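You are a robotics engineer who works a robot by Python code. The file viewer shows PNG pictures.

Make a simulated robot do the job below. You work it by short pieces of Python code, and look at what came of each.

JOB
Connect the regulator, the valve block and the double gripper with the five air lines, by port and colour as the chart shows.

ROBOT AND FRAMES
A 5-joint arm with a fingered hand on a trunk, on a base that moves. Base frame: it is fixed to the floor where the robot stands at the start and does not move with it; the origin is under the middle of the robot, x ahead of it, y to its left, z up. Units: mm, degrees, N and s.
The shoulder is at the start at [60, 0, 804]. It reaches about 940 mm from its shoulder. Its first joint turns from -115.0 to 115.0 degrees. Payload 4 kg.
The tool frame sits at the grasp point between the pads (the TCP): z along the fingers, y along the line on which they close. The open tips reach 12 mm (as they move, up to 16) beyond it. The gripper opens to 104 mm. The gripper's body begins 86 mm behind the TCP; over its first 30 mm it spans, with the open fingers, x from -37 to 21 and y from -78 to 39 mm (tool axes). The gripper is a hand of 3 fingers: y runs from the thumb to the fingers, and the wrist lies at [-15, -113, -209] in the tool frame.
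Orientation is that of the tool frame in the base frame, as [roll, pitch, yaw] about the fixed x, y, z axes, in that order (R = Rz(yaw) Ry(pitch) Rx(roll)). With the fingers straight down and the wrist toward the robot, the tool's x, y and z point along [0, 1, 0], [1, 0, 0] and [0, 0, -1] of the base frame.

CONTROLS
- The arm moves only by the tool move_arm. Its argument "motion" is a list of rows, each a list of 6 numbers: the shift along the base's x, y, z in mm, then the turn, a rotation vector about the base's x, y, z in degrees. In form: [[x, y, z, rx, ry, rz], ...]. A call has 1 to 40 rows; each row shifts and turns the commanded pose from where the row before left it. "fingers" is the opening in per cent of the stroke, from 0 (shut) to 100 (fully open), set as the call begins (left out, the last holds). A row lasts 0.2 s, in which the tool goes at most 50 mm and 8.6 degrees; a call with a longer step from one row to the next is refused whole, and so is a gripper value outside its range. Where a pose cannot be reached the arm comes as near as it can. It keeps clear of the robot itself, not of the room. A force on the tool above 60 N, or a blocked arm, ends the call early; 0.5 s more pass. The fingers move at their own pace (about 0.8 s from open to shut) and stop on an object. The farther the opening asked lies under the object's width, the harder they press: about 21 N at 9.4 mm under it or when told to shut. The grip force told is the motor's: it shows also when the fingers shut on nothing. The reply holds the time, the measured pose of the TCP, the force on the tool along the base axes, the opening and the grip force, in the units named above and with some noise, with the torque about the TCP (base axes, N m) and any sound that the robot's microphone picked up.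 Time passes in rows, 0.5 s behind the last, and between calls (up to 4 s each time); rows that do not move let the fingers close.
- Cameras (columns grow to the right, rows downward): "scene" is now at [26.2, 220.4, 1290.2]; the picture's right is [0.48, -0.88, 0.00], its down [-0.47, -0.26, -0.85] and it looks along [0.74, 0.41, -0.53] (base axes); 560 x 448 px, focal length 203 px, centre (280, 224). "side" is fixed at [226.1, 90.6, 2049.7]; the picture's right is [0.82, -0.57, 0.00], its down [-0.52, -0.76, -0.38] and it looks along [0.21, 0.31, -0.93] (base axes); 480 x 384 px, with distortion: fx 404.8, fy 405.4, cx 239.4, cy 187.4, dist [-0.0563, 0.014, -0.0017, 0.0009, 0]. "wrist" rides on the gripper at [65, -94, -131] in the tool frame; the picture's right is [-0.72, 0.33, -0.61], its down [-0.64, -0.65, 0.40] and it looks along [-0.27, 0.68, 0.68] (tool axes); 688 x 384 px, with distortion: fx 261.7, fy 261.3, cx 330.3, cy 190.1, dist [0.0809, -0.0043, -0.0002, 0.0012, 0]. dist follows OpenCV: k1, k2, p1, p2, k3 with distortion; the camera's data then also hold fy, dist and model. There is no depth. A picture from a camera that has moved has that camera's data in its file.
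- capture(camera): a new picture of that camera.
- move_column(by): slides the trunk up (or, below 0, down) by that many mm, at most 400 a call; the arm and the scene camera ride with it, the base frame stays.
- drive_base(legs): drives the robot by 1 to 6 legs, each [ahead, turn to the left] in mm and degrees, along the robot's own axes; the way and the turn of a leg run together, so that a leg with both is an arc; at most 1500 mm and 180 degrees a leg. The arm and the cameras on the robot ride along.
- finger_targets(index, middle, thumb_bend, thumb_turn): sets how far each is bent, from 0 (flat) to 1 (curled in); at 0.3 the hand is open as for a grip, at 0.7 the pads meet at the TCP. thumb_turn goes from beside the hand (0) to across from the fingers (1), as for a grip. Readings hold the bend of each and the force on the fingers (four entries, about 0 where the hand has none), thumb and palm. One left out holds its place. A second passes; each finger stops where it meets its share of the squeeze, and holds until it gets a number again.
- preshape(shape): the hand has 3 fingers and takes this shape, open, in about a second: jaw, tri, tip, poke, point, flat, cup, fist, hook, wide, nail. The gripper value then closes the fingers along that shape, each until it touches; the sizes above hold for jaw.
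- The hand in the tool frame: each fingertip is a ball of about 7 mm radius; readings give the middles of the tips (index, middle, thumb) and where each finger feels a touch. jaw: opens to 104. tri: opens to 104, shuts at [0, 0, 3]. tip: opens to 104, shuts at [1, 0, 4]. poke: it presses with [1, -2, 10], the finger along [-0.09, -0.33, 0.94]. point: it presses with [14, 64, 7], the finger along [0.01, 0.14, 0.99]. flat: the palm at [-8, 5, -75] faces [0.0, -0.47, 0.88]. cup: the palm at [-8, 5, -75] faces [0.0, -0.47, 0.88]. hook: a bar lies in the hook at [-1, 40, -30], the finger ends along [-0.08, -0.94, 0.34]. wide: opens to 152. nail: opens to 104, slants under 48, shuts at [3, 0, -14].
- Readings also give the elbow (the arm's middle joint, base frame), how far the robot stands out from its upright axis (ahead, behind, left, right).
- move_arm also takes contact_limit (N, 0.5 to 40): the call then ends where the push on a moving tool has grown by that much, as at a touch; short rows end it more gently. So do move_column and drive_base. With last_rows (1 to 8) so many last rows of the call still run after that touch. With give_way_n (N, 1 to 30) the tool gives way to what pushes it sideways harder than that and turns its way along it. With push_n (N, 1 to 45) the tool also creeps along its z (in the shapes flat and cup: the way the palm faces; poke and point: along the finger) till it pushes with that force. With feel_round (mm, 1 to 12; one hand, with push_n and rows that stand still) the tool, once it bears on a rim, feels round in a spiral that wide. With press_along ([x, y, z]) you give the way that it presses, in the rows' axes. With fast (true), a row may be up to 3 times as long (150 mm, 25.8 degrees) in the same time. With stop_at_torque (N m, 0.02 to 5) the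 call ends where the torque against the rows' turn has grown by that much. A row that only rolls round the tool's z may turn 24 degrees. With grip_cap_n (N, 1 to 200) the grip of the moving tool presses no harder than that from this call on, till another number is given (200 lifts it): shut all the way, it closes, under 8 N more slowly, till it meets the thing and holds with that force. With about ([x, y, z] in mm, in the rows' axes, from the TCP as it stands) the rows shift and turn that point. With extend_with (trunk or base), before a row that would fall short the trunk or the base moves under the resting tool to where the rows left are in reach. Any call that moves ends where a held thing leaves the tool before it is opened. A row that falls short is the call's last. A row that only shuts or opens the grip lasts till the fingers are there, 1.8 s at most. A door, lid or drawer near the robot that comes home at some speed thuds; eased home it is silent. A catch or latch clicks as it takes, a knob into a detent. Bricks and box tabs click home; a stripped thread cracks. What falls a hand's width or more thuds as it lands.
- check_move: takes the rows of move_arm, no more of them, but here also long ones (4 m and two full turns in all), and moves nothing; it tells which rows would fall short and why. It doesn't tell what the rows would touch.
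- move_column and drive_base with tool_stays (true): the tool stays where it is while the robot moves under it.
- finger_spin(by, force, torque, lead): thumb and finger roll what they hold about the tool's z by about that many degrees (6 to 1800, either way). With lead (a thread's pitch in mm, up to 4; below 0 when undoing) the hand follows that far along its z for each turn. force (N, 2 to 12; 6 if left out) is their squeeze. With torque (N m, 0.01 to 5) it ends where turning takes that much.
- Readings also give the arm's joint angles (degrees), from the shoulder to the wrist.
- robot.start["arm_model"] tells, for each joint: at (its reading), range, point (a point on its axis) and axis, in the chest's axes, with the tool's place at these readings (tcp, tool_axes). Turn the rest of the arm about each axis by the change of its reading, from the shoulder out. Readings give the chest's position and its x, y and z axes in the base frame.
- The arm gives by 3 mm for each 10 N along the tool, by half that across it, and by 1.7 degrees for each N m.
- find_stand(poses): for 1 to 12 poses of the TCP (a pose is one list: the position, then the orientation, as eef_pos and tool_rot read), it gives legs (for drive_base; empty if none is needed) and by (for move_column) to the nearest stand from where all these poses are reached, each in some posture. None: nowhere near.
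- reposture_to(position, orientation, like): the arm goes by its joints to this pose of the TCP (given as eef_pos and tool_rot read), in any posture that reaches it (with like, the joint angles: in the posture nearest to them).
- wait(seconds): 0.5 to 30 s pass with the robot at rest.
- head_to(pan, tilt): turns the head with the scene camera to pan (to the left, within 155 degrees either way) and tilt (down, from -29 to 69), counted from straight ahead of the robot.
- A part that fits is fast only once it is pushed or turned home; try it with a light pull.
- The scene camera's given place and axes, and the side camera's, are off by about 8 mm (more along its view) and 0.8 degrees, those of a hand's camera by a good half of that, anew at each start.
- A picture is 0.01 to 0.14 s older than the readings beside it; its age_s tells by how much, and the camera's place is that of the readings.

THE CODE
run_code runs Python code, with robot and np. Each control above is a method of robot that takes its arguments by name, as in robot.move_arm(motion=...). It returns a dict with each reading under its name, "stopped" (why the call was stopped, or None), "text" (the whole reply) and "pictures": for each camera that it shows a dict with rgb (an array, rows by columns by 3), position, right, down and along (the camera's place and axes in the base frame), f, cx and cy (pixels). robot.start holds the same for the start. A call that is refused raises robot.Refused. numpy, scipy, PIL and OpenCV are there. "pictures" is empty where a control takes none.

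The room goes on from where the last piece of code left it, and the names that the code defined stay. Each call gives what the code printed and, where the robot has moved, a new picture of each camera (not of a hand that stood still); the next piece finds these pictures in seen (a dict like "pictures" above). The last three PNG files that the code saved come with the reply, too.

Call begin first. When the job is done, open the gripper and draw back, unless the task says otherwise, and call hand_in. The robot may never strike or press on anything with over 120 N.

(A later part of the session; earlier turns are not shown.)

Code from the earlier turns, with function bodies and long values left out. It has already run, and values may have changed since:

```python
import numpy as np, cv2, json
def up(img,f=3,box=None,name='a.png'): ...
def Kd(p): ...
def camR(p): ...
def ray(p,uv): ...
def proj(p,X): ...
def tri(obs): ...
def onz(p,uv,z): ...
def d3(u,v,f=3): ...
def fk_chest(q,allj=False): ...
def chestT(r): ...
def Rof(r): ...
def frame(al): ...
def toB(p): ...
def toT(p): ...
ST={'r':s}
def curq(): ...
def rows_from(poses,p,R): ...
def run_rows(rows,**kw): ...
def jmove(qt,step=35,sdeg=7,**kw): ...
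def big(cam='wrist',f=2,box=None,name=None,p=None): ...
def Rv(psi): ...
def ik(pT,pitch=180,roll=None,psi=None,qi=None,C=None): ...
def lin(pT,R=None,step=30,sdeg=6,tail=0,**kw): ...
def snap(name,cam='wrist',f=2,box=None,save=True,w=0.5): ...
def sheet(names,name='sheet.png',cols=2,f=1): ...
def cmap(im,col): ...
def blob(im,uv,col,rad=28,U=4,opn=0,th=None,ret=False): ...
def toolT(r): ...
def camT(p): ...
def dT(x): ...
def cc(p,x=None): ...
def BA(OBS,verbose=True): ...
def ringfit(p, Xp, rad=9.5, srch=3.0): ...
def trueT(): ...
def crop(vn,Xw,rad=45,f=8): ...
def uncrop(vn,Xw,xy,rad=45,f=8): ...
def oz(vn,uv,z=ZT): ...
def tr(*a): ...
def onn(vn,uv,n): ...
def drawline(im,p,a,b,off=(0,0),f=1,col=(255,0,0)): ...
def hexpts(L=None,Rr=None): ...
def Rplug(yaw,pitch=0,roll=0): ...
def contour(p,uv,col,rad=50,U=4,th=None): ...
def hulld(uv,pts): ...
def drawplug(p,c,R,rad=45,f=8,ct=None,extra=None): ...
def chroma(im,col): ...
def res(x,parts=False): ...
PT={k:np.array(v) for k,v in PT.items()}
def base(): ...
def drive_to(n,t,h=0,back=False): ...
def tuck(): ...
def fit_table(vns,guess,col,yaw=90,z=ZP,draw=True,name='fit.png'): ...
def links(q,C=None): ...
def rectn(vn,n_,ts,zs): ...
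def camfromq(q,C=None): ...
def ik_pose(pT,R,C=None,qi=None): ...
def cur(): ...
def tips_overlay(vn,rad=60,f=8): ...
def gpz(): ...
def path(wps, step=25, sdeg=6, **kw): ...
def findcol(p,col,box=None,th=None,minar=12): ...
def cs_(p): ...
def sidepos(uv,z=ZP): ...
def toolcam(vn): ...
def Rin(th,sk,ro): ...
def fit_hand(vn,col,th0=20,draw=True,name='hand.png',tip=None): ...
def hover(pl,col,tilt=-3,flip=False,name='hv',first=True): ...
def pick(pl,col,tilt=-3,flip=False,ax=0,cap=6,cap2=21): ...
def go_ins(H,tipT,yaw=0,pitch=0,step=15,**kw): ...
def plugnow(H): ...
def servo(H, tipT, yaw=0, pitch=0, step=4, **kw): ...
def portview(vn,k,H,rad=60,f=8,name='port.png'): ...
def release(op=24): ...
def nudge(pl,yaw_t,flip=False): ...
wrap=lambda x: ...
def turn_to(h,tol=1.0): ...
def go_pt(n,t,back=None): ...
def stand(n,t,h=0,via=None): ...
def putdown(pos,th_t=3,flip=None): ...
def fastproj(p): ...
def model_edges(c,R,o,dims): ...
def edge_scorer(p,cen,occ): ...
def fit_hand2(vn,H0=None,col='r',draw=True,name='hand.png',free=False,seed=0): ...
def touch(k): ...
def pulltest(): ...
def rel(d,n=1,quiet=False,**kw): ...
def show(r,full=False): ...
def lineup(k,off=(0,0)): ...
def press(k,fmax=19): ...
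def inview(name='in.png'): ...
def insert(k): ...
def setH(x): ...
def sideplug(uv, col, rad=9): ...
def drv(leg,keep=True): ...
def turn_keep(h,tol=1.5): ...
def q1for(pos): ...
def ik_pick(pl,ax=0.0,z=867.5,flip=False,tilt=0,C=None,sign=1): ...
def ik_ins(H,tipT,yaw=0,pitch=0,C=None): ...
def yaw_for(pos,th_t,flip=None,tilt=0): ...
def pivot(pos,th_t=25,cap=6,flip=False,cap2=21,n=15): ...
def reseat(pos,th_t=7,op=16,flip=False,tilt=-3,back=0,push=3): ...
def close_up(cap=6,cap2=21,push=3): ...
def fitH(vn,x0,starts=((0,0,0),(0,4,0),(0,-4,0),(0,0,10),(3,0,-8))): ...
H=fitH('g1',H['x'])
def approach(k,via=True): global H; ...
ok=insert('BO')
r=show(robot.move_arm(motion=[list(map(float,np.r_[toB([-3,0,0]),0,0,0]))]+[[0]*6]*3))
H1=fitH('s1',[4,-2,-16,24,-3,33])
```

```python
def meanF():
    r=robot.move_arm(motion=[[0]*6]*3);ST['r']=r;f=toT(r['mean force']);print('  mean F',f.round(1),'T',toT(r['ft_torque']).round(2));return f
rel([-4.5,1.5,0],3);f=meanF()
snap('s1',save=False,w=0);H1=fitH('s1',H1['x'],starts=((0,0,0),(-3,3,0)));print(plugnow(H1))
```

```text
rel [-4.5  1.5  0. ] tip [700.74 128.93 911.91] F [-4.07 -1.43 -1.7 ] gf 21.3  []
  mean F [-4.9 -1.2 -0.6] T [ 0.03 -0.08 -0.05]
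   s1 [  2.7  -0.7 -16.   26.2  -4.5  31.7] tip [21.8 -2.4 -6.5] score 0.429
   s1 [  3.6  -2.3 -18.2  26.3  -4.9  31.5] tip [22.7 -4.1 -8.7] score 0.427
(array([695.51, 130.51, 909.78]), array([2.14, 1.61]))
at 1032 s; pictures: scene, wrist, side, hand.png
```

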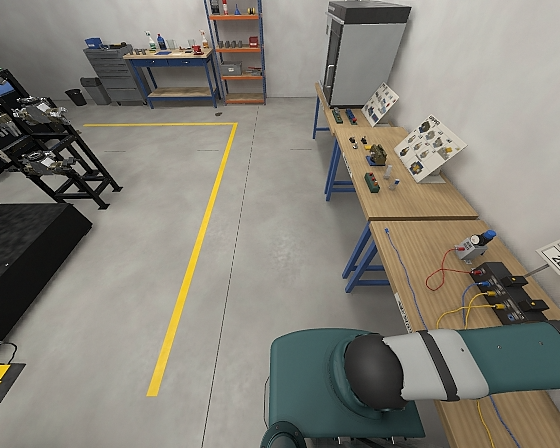

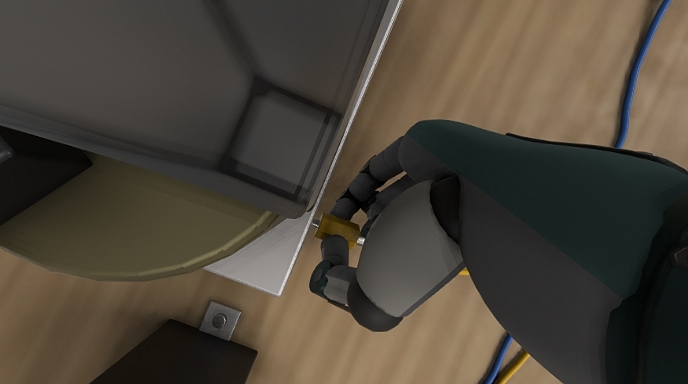

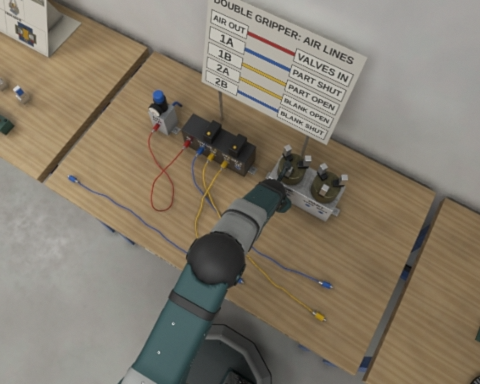

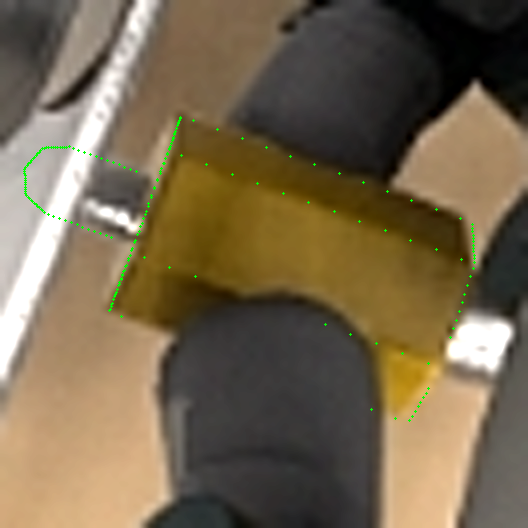

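```python
H=setH([3.2,-1.6,-17.2,26.2,-4.7,31.6])
for i in range(9):
    f=toT(ST['r']['contact_force']);lat=np.where(np.abs(f[1:])>1.8,np.clip(f[1:]*.35,-1,1),0)
    r=rel([3 if -f[0]<11 else 1.8,lat[0]+(.5 if i<3 else 0),lat[1]],4,contact_limit=9);f=toT(r['contact_force'])
    if 'snap' in r['text'] or -f[0]>23 or np.hypot(f[1],f[2])>7: break
meanF();snap('s1',save=False,w=0);H1=fitH('s1',H['x'],starts=((0,0,0),(3,-3,0)));print(plugnow(H1))
```

```text
rel [ 3.  -0.4  0. ] tip [697.41 131.87 910.01] F [-10.61  -2.5   -1.7 ] gf 21.4  []
  rel [ 3.  -0.4  0. ] tip [698.41 128.06 909.86] F [-15.93   0.05  -0.3 ] gf 20.5  []
  rel [1.8 0.5 0. ] tip [700.3  130.09 910.38] F [-17.51  -0.99  -0.7 ] gf 21.6  []
  rel [1.8 0.  0. ] tip [701.22 128.89 909.66] F [-18.65   1.08  -0.9 ] gf 21.1  []
  rel [1.8 0.  0. ] tip [703.48 130.55 909.75] F [-17.82   1.69   0.9 ] gf 21.0  []
  rel [1.8 0.  0. ] tip [703.41 129.91 909.47] F [-18.67   1.52   2.3 ] gf 21.1  []
  rel [1.8 0.  0.8] tip [703.47 129.86 909.37] F [-20.95   3.01   1.3 ] gf 21.1  []
  rel [1.8 1.  0. ] tip [705.11 128.78 908.99] F [-25.95   0.03   2.2 ] gf 21.2  []
  mean F [-26.2   0.9   1.7] T [-0.02 -0.22 -0.28]
   s1 [  4.   -2.7 -16.1  24.8  -3.9  52.5] tip [23.4 -4.1 -7.2] score 0.295
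   s1 [  4.   -2.6 -16.1  24.8  -4.1  52.5] tip [23.4 -4.1 -7.1] score 0.295
(array([706.31, 129.48, 909.32]), array([0.5 , 1.09]))
at 1041 s; pictures: scene, wrist, side, hand.png
```

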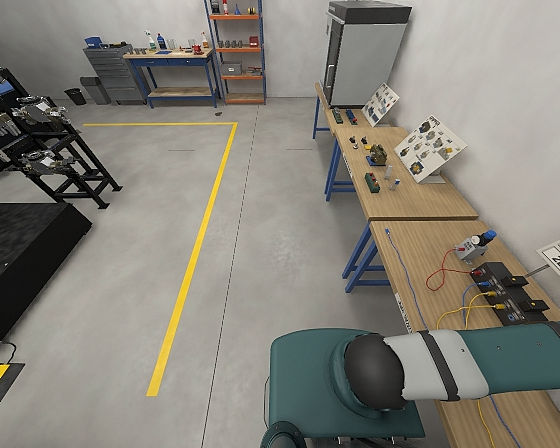

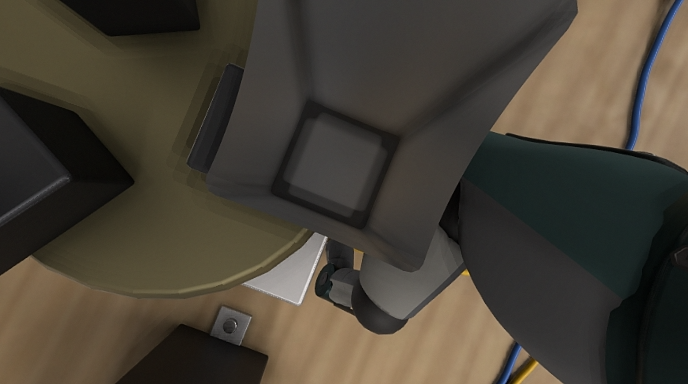

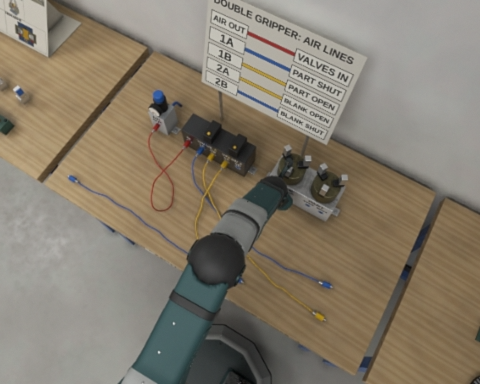

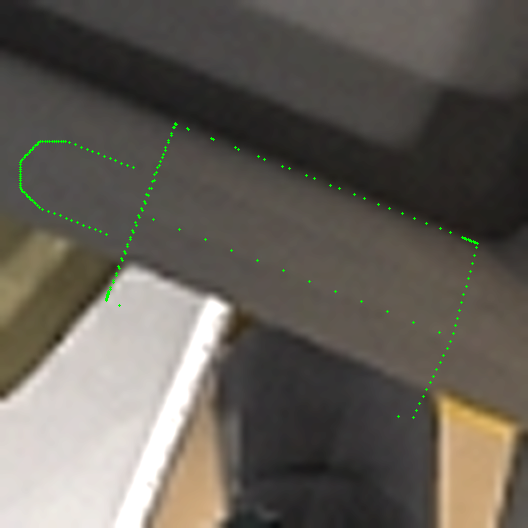

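```python
r=ST['r'];print(r['touch'],r['fingertips'],r['finger forces'])
for i in range(6):
    r=rel([-3,0,0],2)
    if toT(r['contact_force'])[0]>-2.5: break
meanF();print(ST['r']['touch'],ST['r']['fingertips']);inview()
```

```text
[[4.1, 6.6, -13.4], None, [-2.0, -5.0, -16.5]] [[2.9, 10.2, -14.8], [-9.4, -2.5, -58.9], [-4.0, -10.4, -16.5]] [25.7, 0.0, 0.0, 0.0, 21.8, 0.0]
  rel [-3  0  0] tip [703.82 129.8  909.7 ] F [-18.56  -0.4    1.2 ] gf 21.3  []
  rel [-3  0  0] tip [703.64 129.86 909.91] F [-14.19  -1.19  -0.5 ] gf 21.5  []
  rel [-3  0  0] tip [704.26 129.75 910.8 ] F [-10.    -3.33  -1.2 ] gf 20.9  []
  rel [-3  0  0] tip [701.92 131.24 910.1 ] F [-3.36 -3.96 -2.2 ] gf 21.2  []
  rel [-3  0  0] tip [700.94 131.06 911.61] F [ 1.74 -3.88 -1.7 ] gf 21.0  []
  mean F [ 2.4 -3.8 -2.1] T [0.08 0.02 0.05]
[[3.3, 7.0, -13.4], None, [-0.9, -5.8, -16.0]] [[3.3, 10.8, -14.1], [-9.4, -2.5, -58.9], [0.3, -10.5, -16.5]]
at 1045 s; pictures: scene, wrist, side, in.png
```

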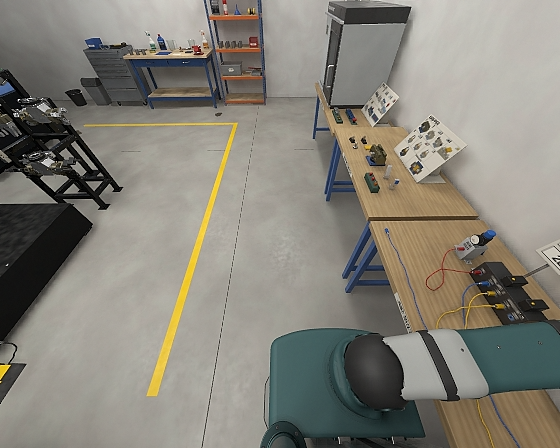

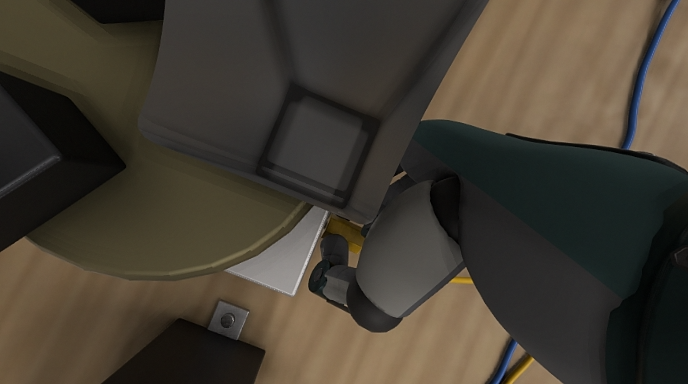

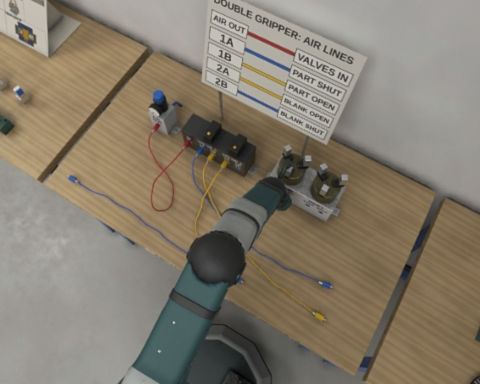

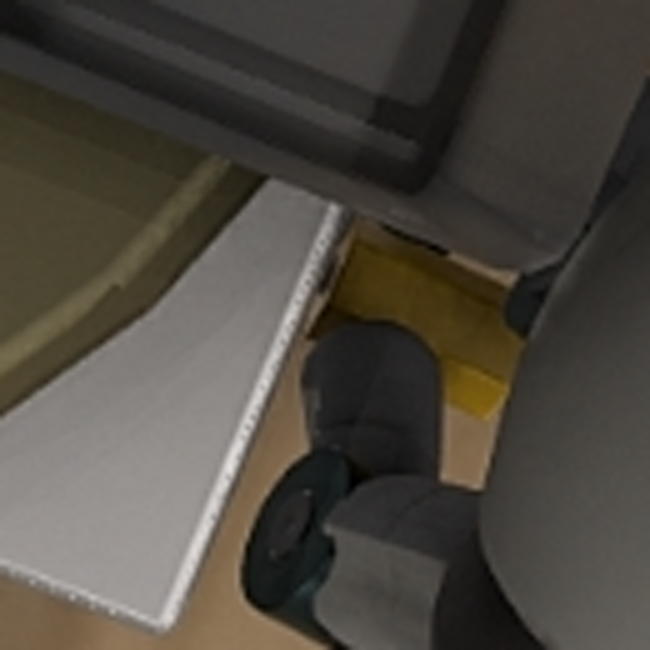

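```python
rel([1,-1,-.7],2);meanF()
show(robot.move_arm(motion=[[0]*6]*2,fingers=15))
rel([-9,0,0],5,contact_limit=2.5)
snap('s2',save=False);H1=fitH('s2',[7,-2,-16,24,-3,32]);print(plugnow(H1),PT['BO']);inview()
Ts=[];Fs=[]
for i in range(5):
    r=robot.move_arm(motion=[[0]*6]);ST['r']=r;Ts.append(toT(r['ft_torque']));Fs.append(toT(r['mean force']))
print(np.round(Ts,3),np.mean(Fs,0))
```

```text
rel [ 1.  -1.  -0.7] tip [701.34 130.91 911.69] F [ 2.47 -1.57  0.1 ] gf 20.9  []
  mean F [ 0.9 -2.5  0.2] T [ 0.11  0.02 -0.01]
t1047 tcp [684. 142. 898.] F [ 0.4 -0.2 -0.4] op 14.8 gf 0.0 q [ 87.  65.  76.  23. 111.]  
  rel [-9  0  0] tip [693.07 130.63 910.98] F [-0.11 -0.72  1.  ] gf 0.1  []
   s2 [  6.8  -1.5 -14.4  22.5  -1.9  34. ] tip [26.6 -2.3 -6.3] score 0.469
   s2 [  6.8  -1.5 -14.4  22.5  -1.9  34. ] tip [26.6 -2.2 -6.3] score 0.469
   s2 [  6.8  -1.5 -14.4  22.5  -1.9  34. ] tip [26.6 -2.2 -6.3] score 0.469
(array([697.45, 129.31, 910.2 ]), array([-2.2 ,  0.39])) [690.5 129.9 910.3]
[[ 0.02 -0.01  0.04]
 [ 0.03  0.01  0.03]
 [ 0.01 -0.    0.02]
 [-0.02  0.02 -0.02]
 [ 0.01  0.04  0.02]] [-0.08 -0.91  0.8 ]
at 1051 s; pictures: scene, wrist, side, hand.png, in.png
```

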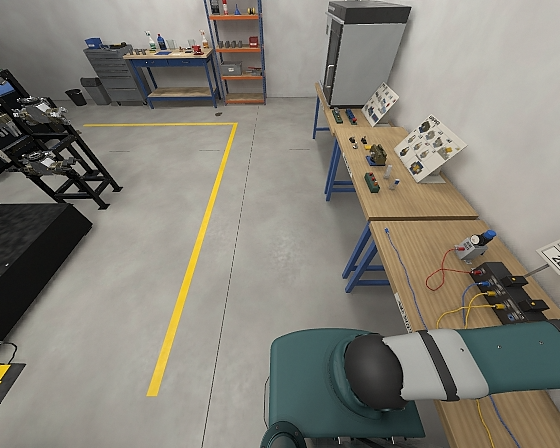

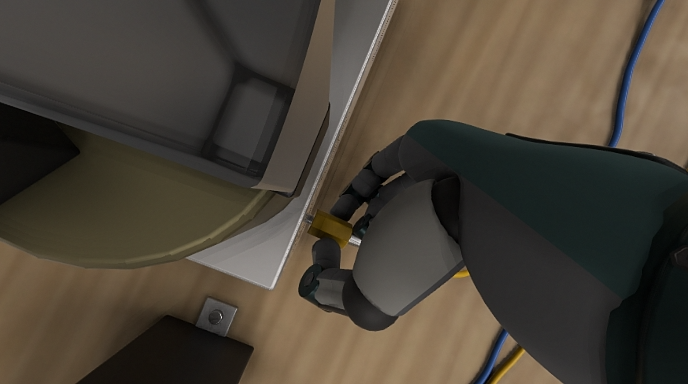

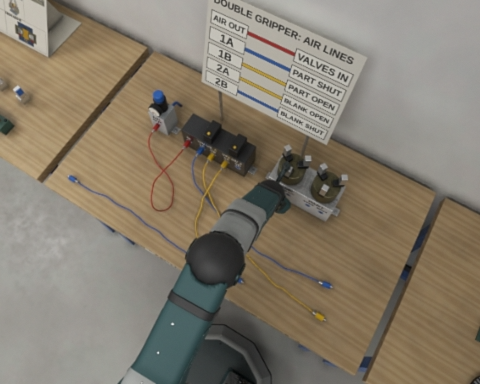

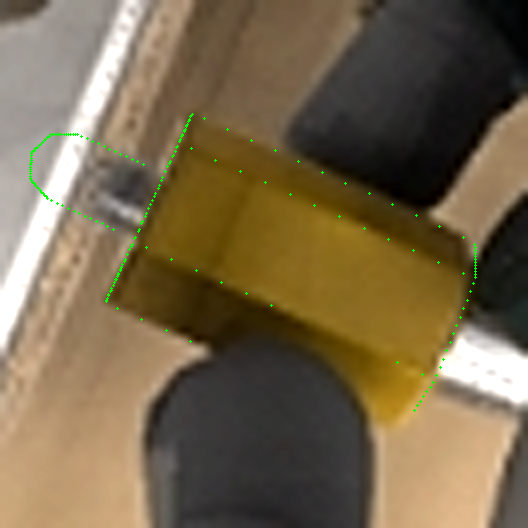

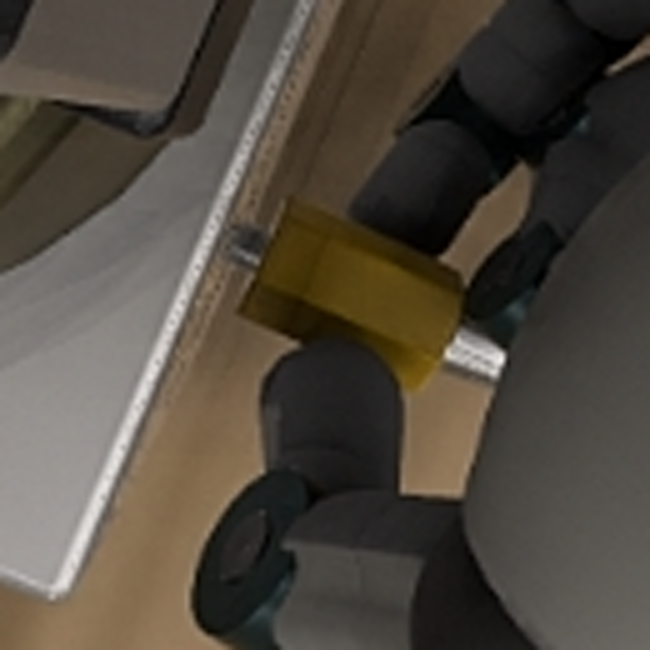

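```python
TB=np.array([0.01,0.012,0.018])
def wrench(k,n=3):
    Ts=[];Fs=[];Ps=[];heard=False
    for i in range(n):
        r=robot.move_arm(motion=[[0]*6]*2);ST['r']=r;Ts.append(toT(r['ft_torque']));Fs.append(toT(r['mean force']));Ps.append(toT(r['eef_pos']));heard|='snap' in r['text']
    f=np.mean(Fs,0);t=(np.mean(Ts,0)-TB)*1000;rr=PT[k]+[2,0,0]-np.mean(Ps,0);m=t-np.cross(rr,f)
    print('   F',f.round(1),'M at port',m.round(0),'tcp',np.mean(Ps,0).round(1),'gf',r['gripper_force'],'SNAP' if heard else '');return f,m,heard
def press2(k,fmax=21,nmax=10):
    for i in range(nmax):
        f,m,heard=wrench(k)
        if heard: return True
        if -f[0]>fmax or np.hypot(f[1],f[2])>9: return False
        lat=np.clip(np.array([-m[2],m[1]])/16/3.0*.6,-1.5,1.5)
        ax=3 if -f[0]<10 else 1.6
        if np.hypot(m[1],m[2])>70 and -f[0]>10: ax=0.3
        r=rel([ax,*lat],3,contact_limit=10)
        if 'snap' in r['text']: return True
    return False
rel([-1.5,0,0],2)
show(robot.move_arm(motion=[[0]*6]*3,fingers=0,grip_cap_n=8))
show(robot.move_arm(motion=[[0]*6]*3,fingers=0,grip_cap_n=21))
snap('s2',save=False,w=0);H=fitH('s2',[8,-2,-14.5,22.5,-2,33],starts=((0,0,0),(2,-3,0)));print(plugnow(H))
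ok=press2('BO');print(ok);inview()
```

```text
rel [-1.5  0.   0. ] tip [691.12 132.04 911.48] F [-0.54  0.03 -0.2 ] gf 0.0  []
t1053 tcp [675. 140. 898.] F [-1.   0.4 -0.4] op 10.1 gf 8.1 q [ 87.  64.  79.  21. 111.]  touch: [[3.0, 7.1, -14.4], -, [3.1, -6.8, -15.0]]
t1054 tcp [676. 140. 898.] F [ 0.5 -0.8  0.2] op 7.7 gf 20.9 q [ 87.  64.  79.  21. 111.]  touch: [[2.9, 7.5, -14.3], -, [2.1, -6.5, -14.6]]
   s2 [  8.4  -1.2 -14.5  22.8  -3.2  33.4] tip [28.1 -2.5 -6.3] score 0.453
   s2 [  8.4  -1.2 -14.5  22.8  -3.2  33.4] tip [28.1 -2.4 -6.3] score 0.453
(array([697.27, 130.04, 911.22]), array([-1.04, -0.28]))
   F [ 0.5 -1.   0.1] M at port [-36.  -9. -17.] tcp [675.7 140.1 897.7] gf 21.3 
  rel [ 3.   0.2 -0.1] tip [697.4  129.53 911.01] F [-3.02 -0.82  0.  ] gf 20.9  []
   F [-4.1 -0.1  0.1] M at port [ -3.   1. -16.] tcp [674.9 141.6 897.6] gf 21.1 
  rel [3.  0.2 0. ] tip [697.88 130.42 910.11] F [-9.39 -0.09  1.4 ] gf 20.9  []
   F [-9.1 -0.4  0.8] M at port [-16.   1. -30.] tcp [676.3 140.3 897.5] gf 21.0 
  rel [3.  0.4 0. ] tip [698.44 130.72 909.91] F [-11.8   -0.31  -0.6 ] gf 20.7  []
   F [-10.8   0.1   0.2] M at port [ -5.  -2. -12.] tcp [676.8 140.5 897.4] gf 21.4 
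  rel [ 1.6  0.2 -0. ] tip [700.33 130.84 909.61] F [-13.74   0.03   1.4 ] gf 21.0  ['heard: snap']
True
at 1064 s; pictures: scene, wrist, side, hand.png, in.png
```

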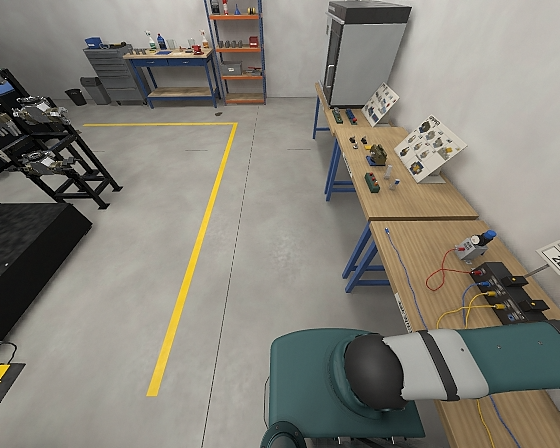

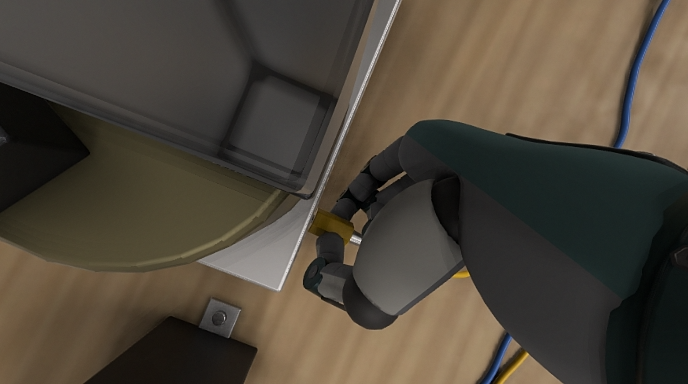

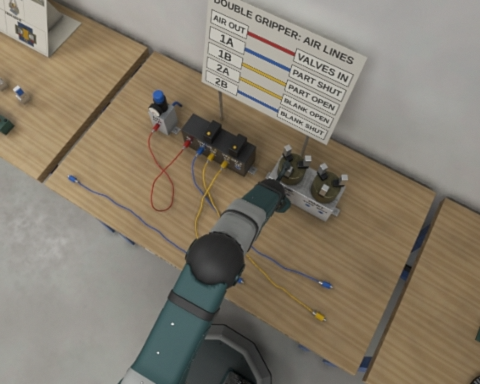

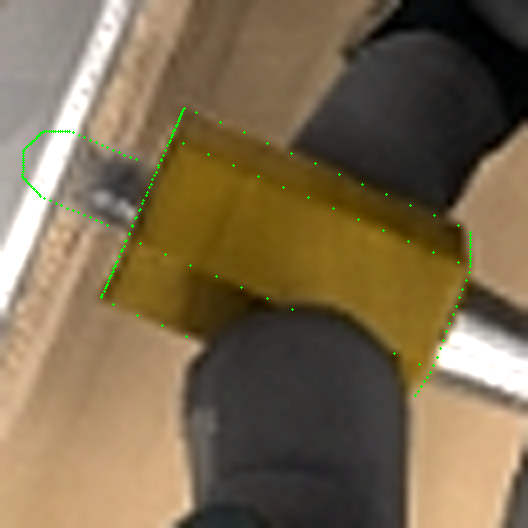

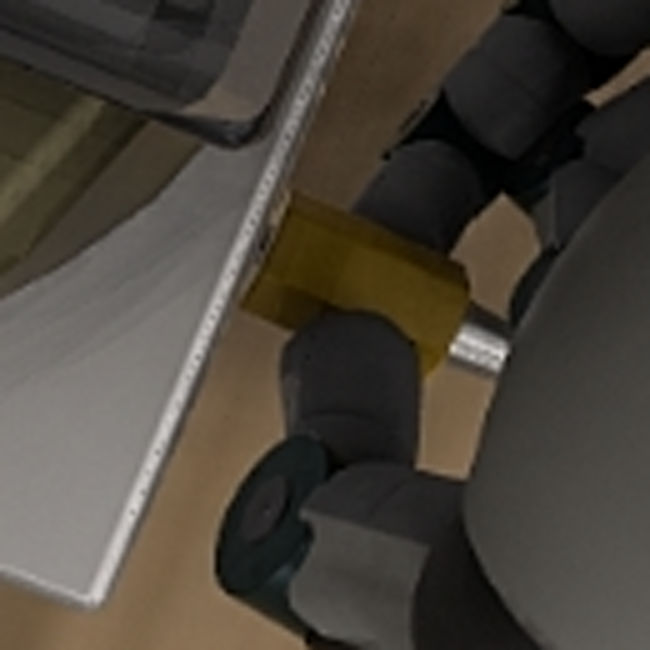

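```python
ok=pulltest()
if ok:
    release(22)
    path([(540,110,1030,160,30)])
    snap('sd','side',f=3,box=(40,80,440,380));snap('wr',f=2,w=0)
```

```text
rel [1.5 0.  0. ] tip [703.17 130.47 910.11] F [-14.5   -1.16   1.5 ] gf 21.1  []
  rel [-3  0  0] tip [702.97 130.37 910.02] F [-8.94  1.13  2.3 ] gf 20.9  []
  rel [-3  0  0] tip [702.58 129.4  910.41] F [-4.11 -1.52  0.8 ] gf 20.9  []
  rel [-3  0  0] tip [700.26 131.58 911.34] F [ 0.12 -2.14 -1.3 ] gf 21.8  []
  rel [-1.5  0.   0. ] tip [699.96 132.15 911.24] F [ 1.42 -2.41  0.3 ] gf 21.0  []
  rel [-1.5  0.   0. ] tip [700.02 132.41 912.25] F [ 3.96 -2.15  0.1 ] gf 21.3  []
HOLDS
  rel [3.5 0.  0. ] tip [699.54 132.47 910.52] F [-1.08 -1.15  0.6 ] gf 20.8  []
t1070 tcp [678. 140. 898.] F [-0.4 -1.5  1.6] op 24.4 gf 0.1 q [ 87.  64.  78.  22. 111.]  touch: [-, [-12.6, 2.0, -24.0], -]
t1072 tcp [662. 124. 918.] F [ 0.6 -0.2  0.1] op 24.5 gf 0.1 q [ 89.  60.  84.  21. 110.]  
t1074 tcp [611. 122. 958.] F [ 0.4  0.1 -0.4] op 24.5 gf 0.1 q [ 88.  48.  99.  17. 110.]  
t1077 tcp [ 540.  112. 1028.] F [-0.6  0.1  0.1] op 24.5 gf 0.2 q [ 90.  34. 109.  17.  30.]
at 1078 s; pictures: scene, wrist, side, sd.png, wr.png
```

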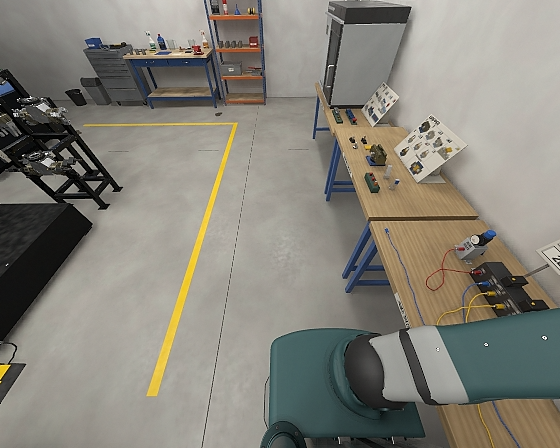

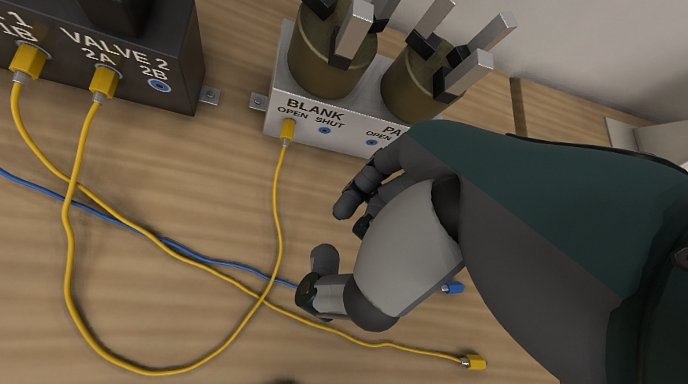

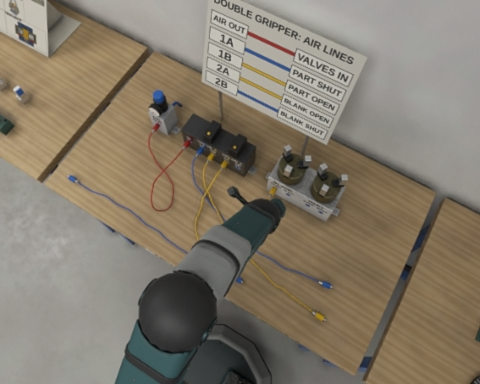

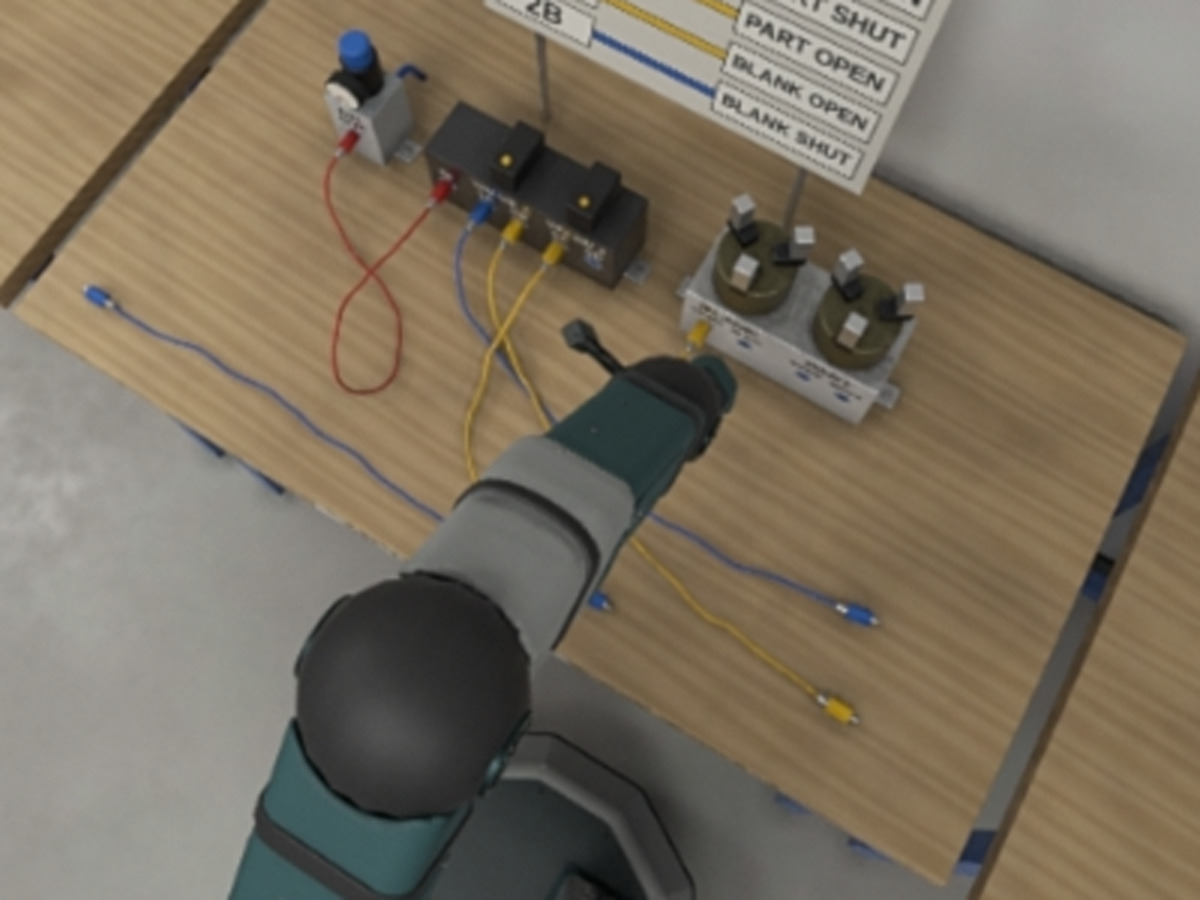

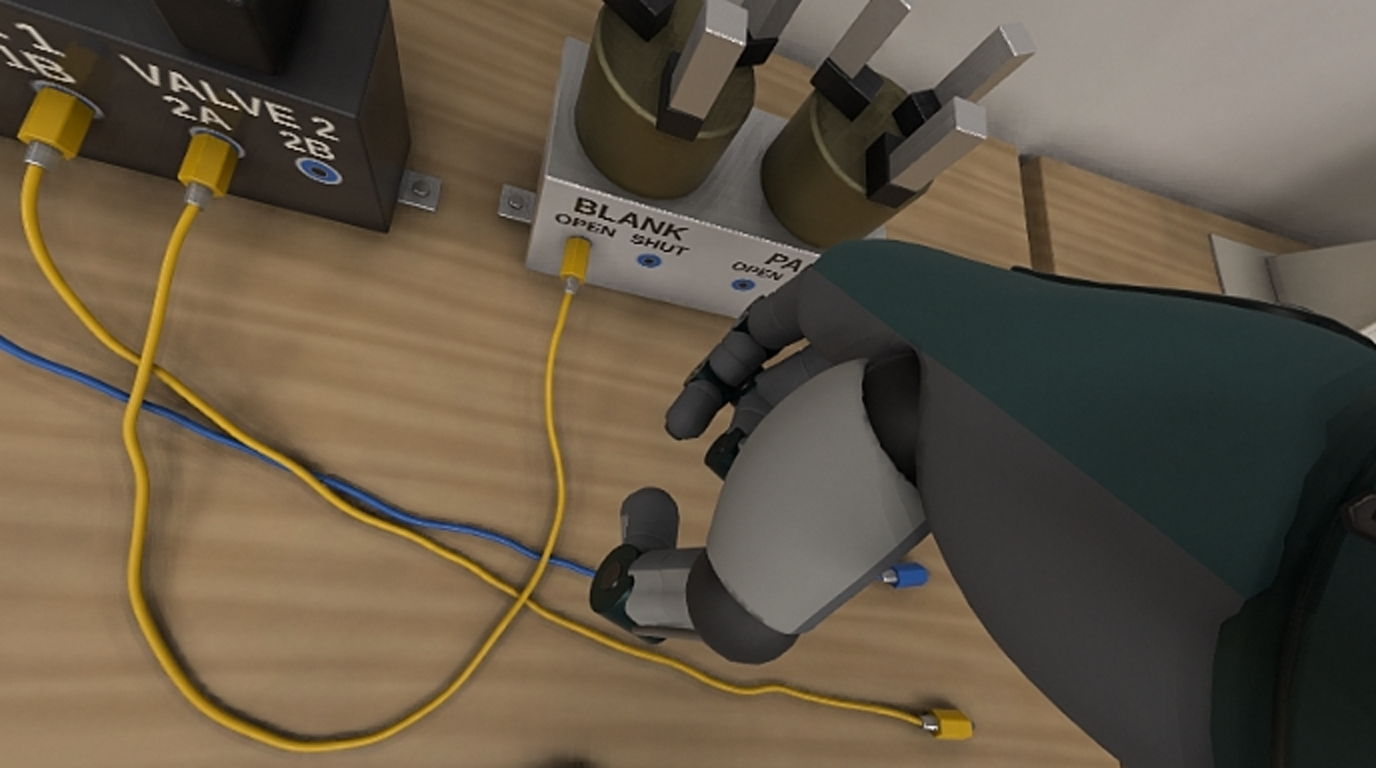

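```python
jmove([60,15,115,50,0])
r=robot.drive_base(legs=[[135,0]]);ST['r']=r;print(r['stopped'],base())
jmove([30,15,115,50,0]);turn_to(0);jmove([0,15,115,50,0]);print(base())
snap('sd','side',f=3,box=(40,80,440,380))
pl=np.array([402.3,91.9,-88.7]);q,th,e,T=ik_pick(pl,tilt=-3,flip=True);print(q,th,e,links(q))
```

```text
t1080 tcp [ 344.  283. 1142.] F [-0.2 -0.4  0.1] op 24.5 gf 0.1 q [ 60.  15. 115.  50.  -0.]  
None [  18.66  149.76   89.95 1258.5 ]
t1084 tcp [ 196.  550. 1142.] F [ 0.2 -0.3  0.1] op 24.5 gf 0.0 q [ 30.  15. 116.  50.   0.]  
t1090 tcp [ 464.  169. 1142.] F [ 0.3 -1.   0.6] op 24.5 gf 0.1 q [ -0.  15. 115.  50.   0.]  
[  19.69  151.05   -0.03 1257.8 ]
[  8.32  58.38 107.77  48.42 167.91] -6.863429937543074 [ 0. -0.  0.  0. -0.] {'sh': array([  79.75,  150.78, 1257.89]), 'el': array([ 385.11,  105.91, 1403.86]), 'wr': array([ 504.95,   88.48, 1068.53]), 'cam': array([491.88,  17.49, 980.46]), 'tcp': array([402.44,  96.22, 853.41])}
at 1090 s; pictures: scene, wrist, side, sd.png
```

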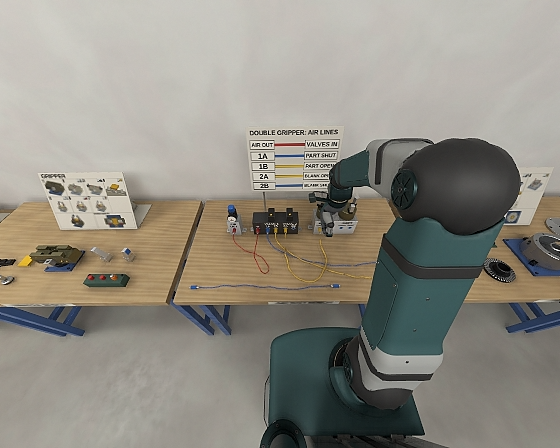

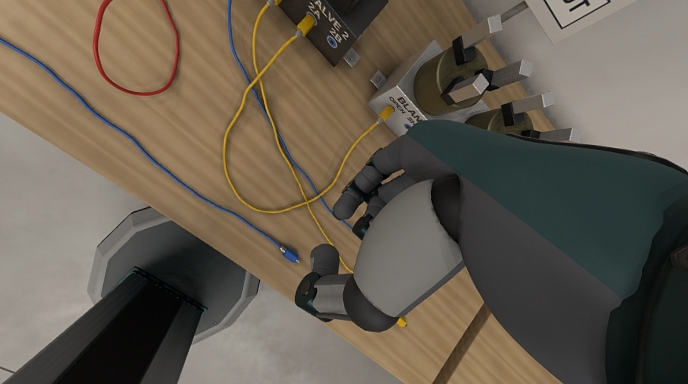

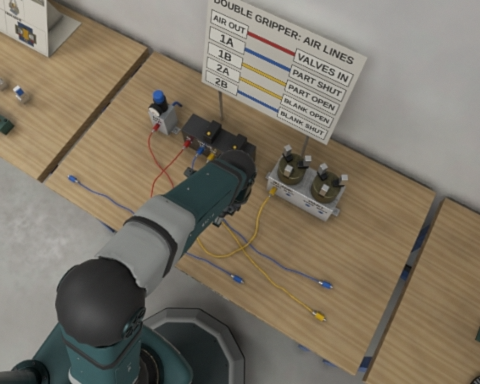

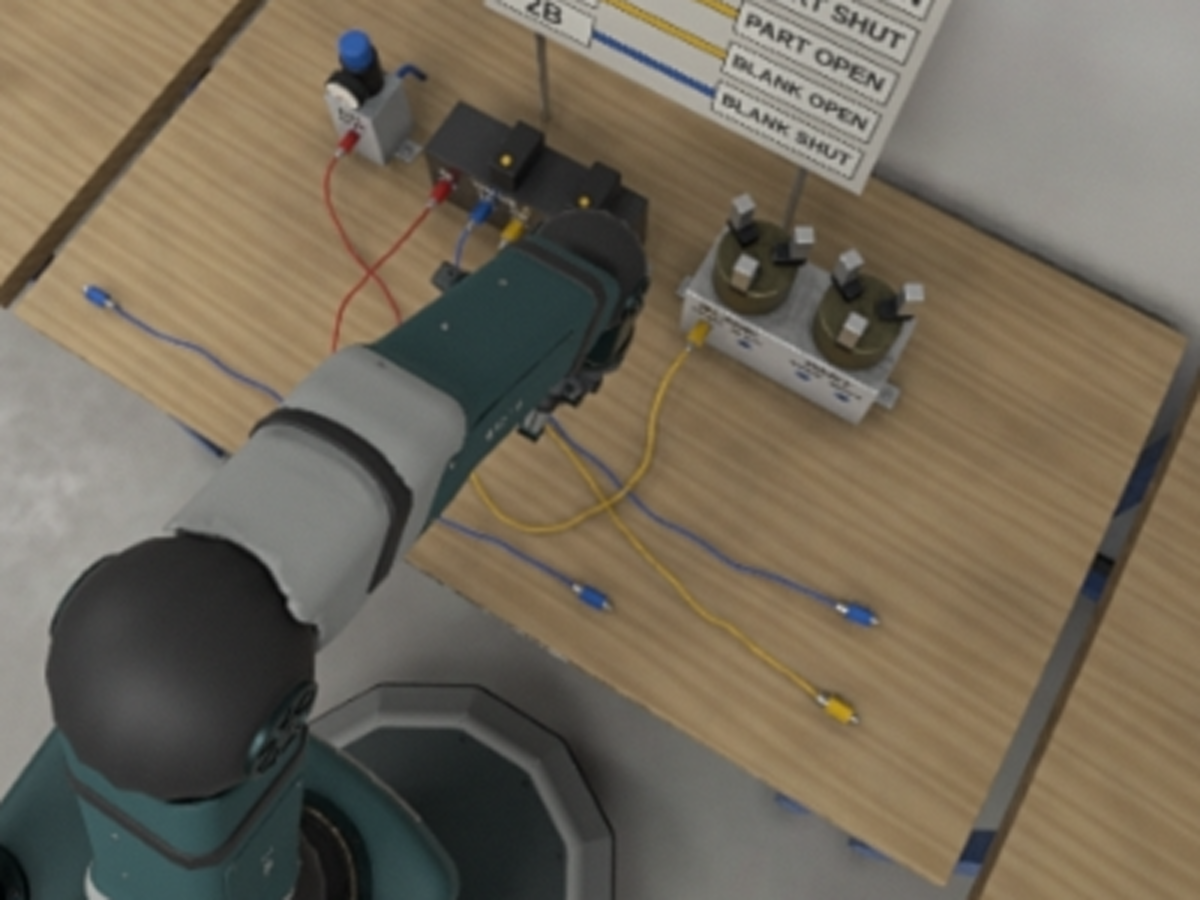

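```python
qs=path([(440,120,1070,185,100),(405,115,985,210,166)],dry=True);print(qs.min(0),qs.max(0))
path([(440,120,1070,185,100),(405,115,985,210,166)],step=25)
show(robot.move_arm(motion=[[0]*6],fingers=26))
pl=hover(pl,'b',flip=True)
```

```text
[  0.64  14.96 115.52  40.01   5.55] [  9.97  35.44 129.67  55.2  166.  ]
t1099 tcp [404. 113. 985.] F [-0.7  0.1 -0.6] op 24.5 gf 0.1 q [  6.  35. 119.  56. 165.]  
t1099 tcp [404. 113. 985.] F [-0.  -0.3 -0.2] op 27.2 gf 0.1 q [  6.  35. 119.  56. 165.]  
plan q [  8.33  58.4  107.75  48.43 167.89] theta -6.9 err 0.0
t1100 tcp [402. 119. 935.] F [ 0.3 -1.  -0.1] op 27.0 gf 0.1 q [  4.  45. 114.  55. 168.]  
t1102 tcp [401. 118. 887.] F [ 0.9 -0.6 -0.3] op 27.0 gf 0.0 q [  5.  53. 111.  50. 168.]  
plug [403.73  90.26 -89.46] med res 0.56
at 1103 s; pictures: scene, wrist, side, fit.png
```

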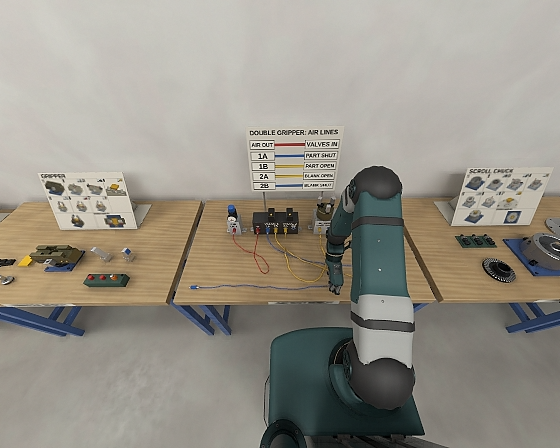

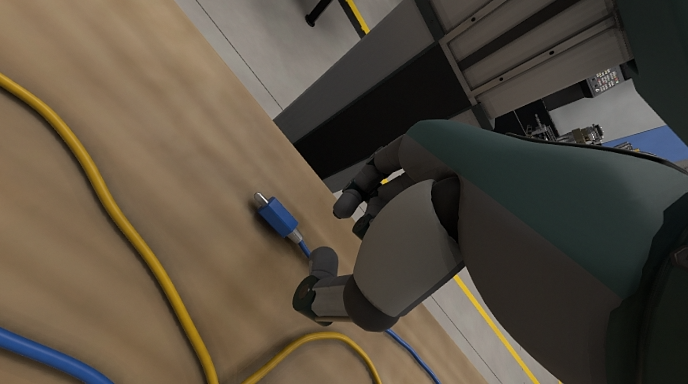

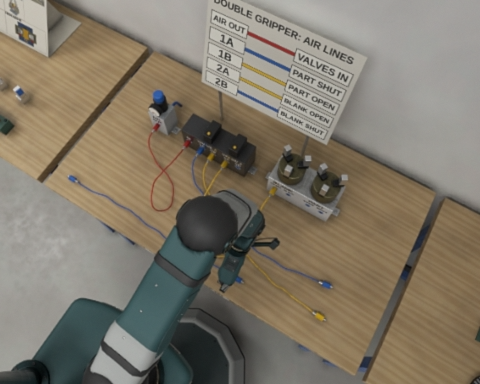

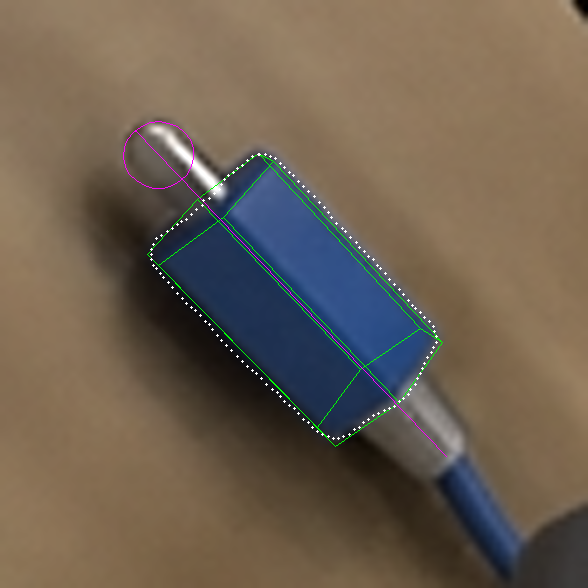

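```python
def down(pl,tilt=-3,flip=False,ax=1.5):
    q,th,e,T=ik_pick(pl,tilt=tilt,flip=flip,ax=ax);Rp=T[:3,:3];pp=toT(T[:3,3]);print('theta %.1f'%th,'err %.1f'%np.abs(e).max())
    tgt=np.array([pl[0],pl[1]])-toT(Rplug(pl[2])[:,0])[:2]*ax
    lin(pp+[0,0,17],R=Rp,step=6,contact_limit=3)
    g=gpz();p0=toT(cur()[0]);lin(p0+[tgt[0]-g[0],tgt[1]-g[1],878-g[2]],step=3,contact_limit=3)
    r=show(robot.move_arm(motion=[[0,0,-1.2,0,0,0]]*12,contact_limit=2.5));g=gpz();print('touch at',g,'xy err',g[:2]-tgt)
    snap('pk0',save=False,w=0)
    if g[2]>871: print('too high');sheet([tips_overlay('pk0',rad=45,f=8)],'tips.png',cols=1);return False
    return True
if down(pl,flip=True):
    close_up(push=4.2)
    H=fitH('pk2',[5.5,-2.3,-13.8,-5,-3,42])
```

```text
theta -6.2 err 0.0
t1105 tcp [405.  96. 871.] F [ 0.4 -0.3 -0.5] op 27.0 gf 0.1 q [  8.  56. 108.  50. 169.]  
t1106 tcp [405.  95. 863.] F [-0.5  0.7 -0.6] op 27.0 gf 0.0 q [  8.  57. 108.  50. 169.]  
t1108 tcp [404.  96. 855.] F [ 0.1 -0.9  1.8] op 27.5 gf 0.2 q [  8.  58. 107.  49. 169.] stopped in row 10: the force on the tool changed by as much as was ask touch: [[6.4, 17.9, -7.3], -, -]
touch at [402.39  93.14 869.6 ] xy err [-1.32  1.37]
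t1110 tcp [403.  96. 855.] F [ 0.2 -2.1  5.8] op 11.2 gf 5.8 q [  8.  58. 107.  49. 169.]  touch: [[4.3, 10.5, -12.3], -, [2.9, -9.4, -13.0]]
[402.25  93.28 869.39]
t1111 tcp [405.  95. 863.] F [-0.2  0.5  0. ] op 10.7 gf 5.9 q [  8.  57. 108.  49. 169.]  touch: [[3.6, 7.3, -12.8], -, [3.5, -7.6, -13.0]]
t1112 tcp [405.  96. 863.] F [ 0.3 -0.5 -0.1] op 8.4 gf 20.5 q [  8.  57. 108.  50. 169.]  touch: [[1.9, 6.3, -11.5], -, [2.1, -9.2, -13.1]]
t1113 tcp [402.  97. 877.] F [-0.4 -0.2 -0.2] op 8.5 gf 21.5 q [  8.  55. 109.  50. 169.]  touch: [[2.1, 6.1, -12.1], -, [1.5, -7.6, -12.9]]
[18.0, 0.1, 0.1, 0.0, 18.0, 0.0]
   pk2 [  6.1  -2.4 -12.   -2.4  -0.3  56.1] tip [ 27.5  -2.5 -12.9] score 0.502
   pk2 [  6.1  -2.4 -12.   -2.4  -0.3  56.2] tip [ 27.5  -2.5 -12.9] score 0.502
   pk2 [  6.2  -2.1 -11.6  -3.3  -0.6  55.7] tip [ 27.5  -2.3 -12.8] score 0.502
at 1113 s; pictures: scene, wrist, side, tips.png, hand.png
```

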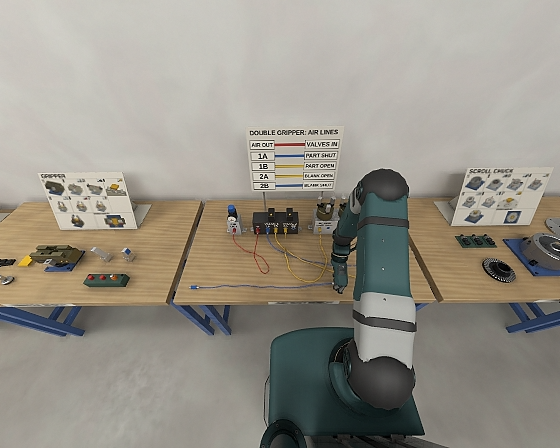

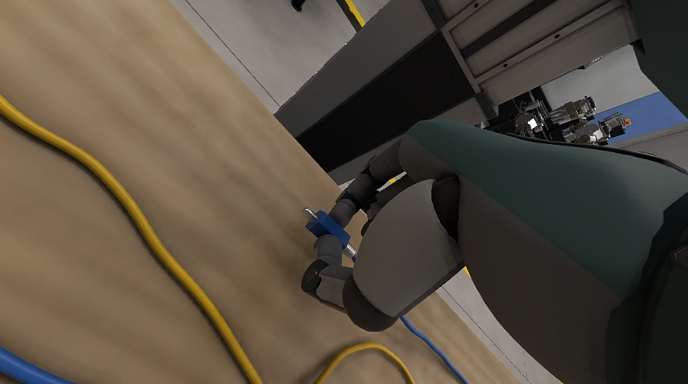

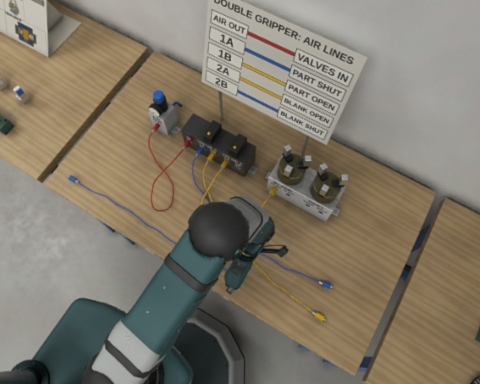

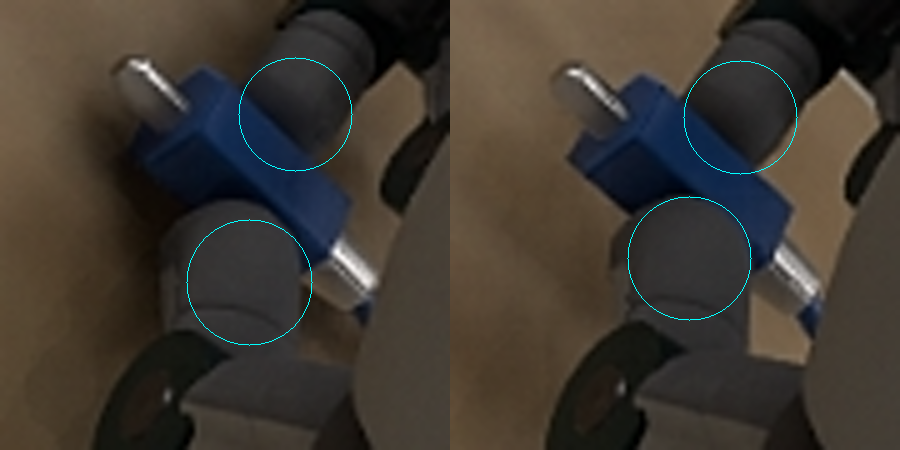

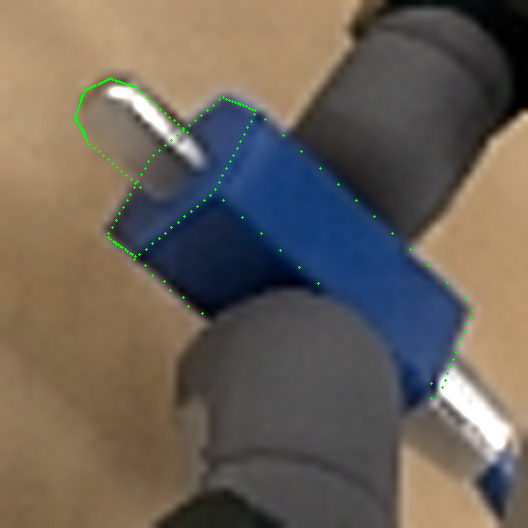

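```python
show(robot.move_arm(motion=[[0,0,5,0,0,0]]*2,fingers=0,grip_cap_n=13))
path([(420,70,940,200,155),(520,30,960,175,105),(585,25,915,150,55)],step=14,contact_limit=4)
snap('c1',f=2);snap('sd','side',f=3,box=(40,80,440,380),w=0)
```

```text
t1114 tcp [404.  98. 885.] F [ 0.2  0.2 -0.1] op 7.8 gf 13.4 q [  8.  54. 110.  51. 169.]  touch: [[3.2, 6.3, -11.9], -, [1.8, -8.8, -12.7]]
t1124 tcp [585.  25. 915.] F [0.7 0.2 0.3] op 7.5 gf 13.2 q [ 18.  48. 116. -15.  55.]  touch: [[1.8, 5.9, -10.4], -, [1.5, -8.1, -11.2]]
at 1125 s; pictures: scene, wrist, side, c1.png, sd.png
```

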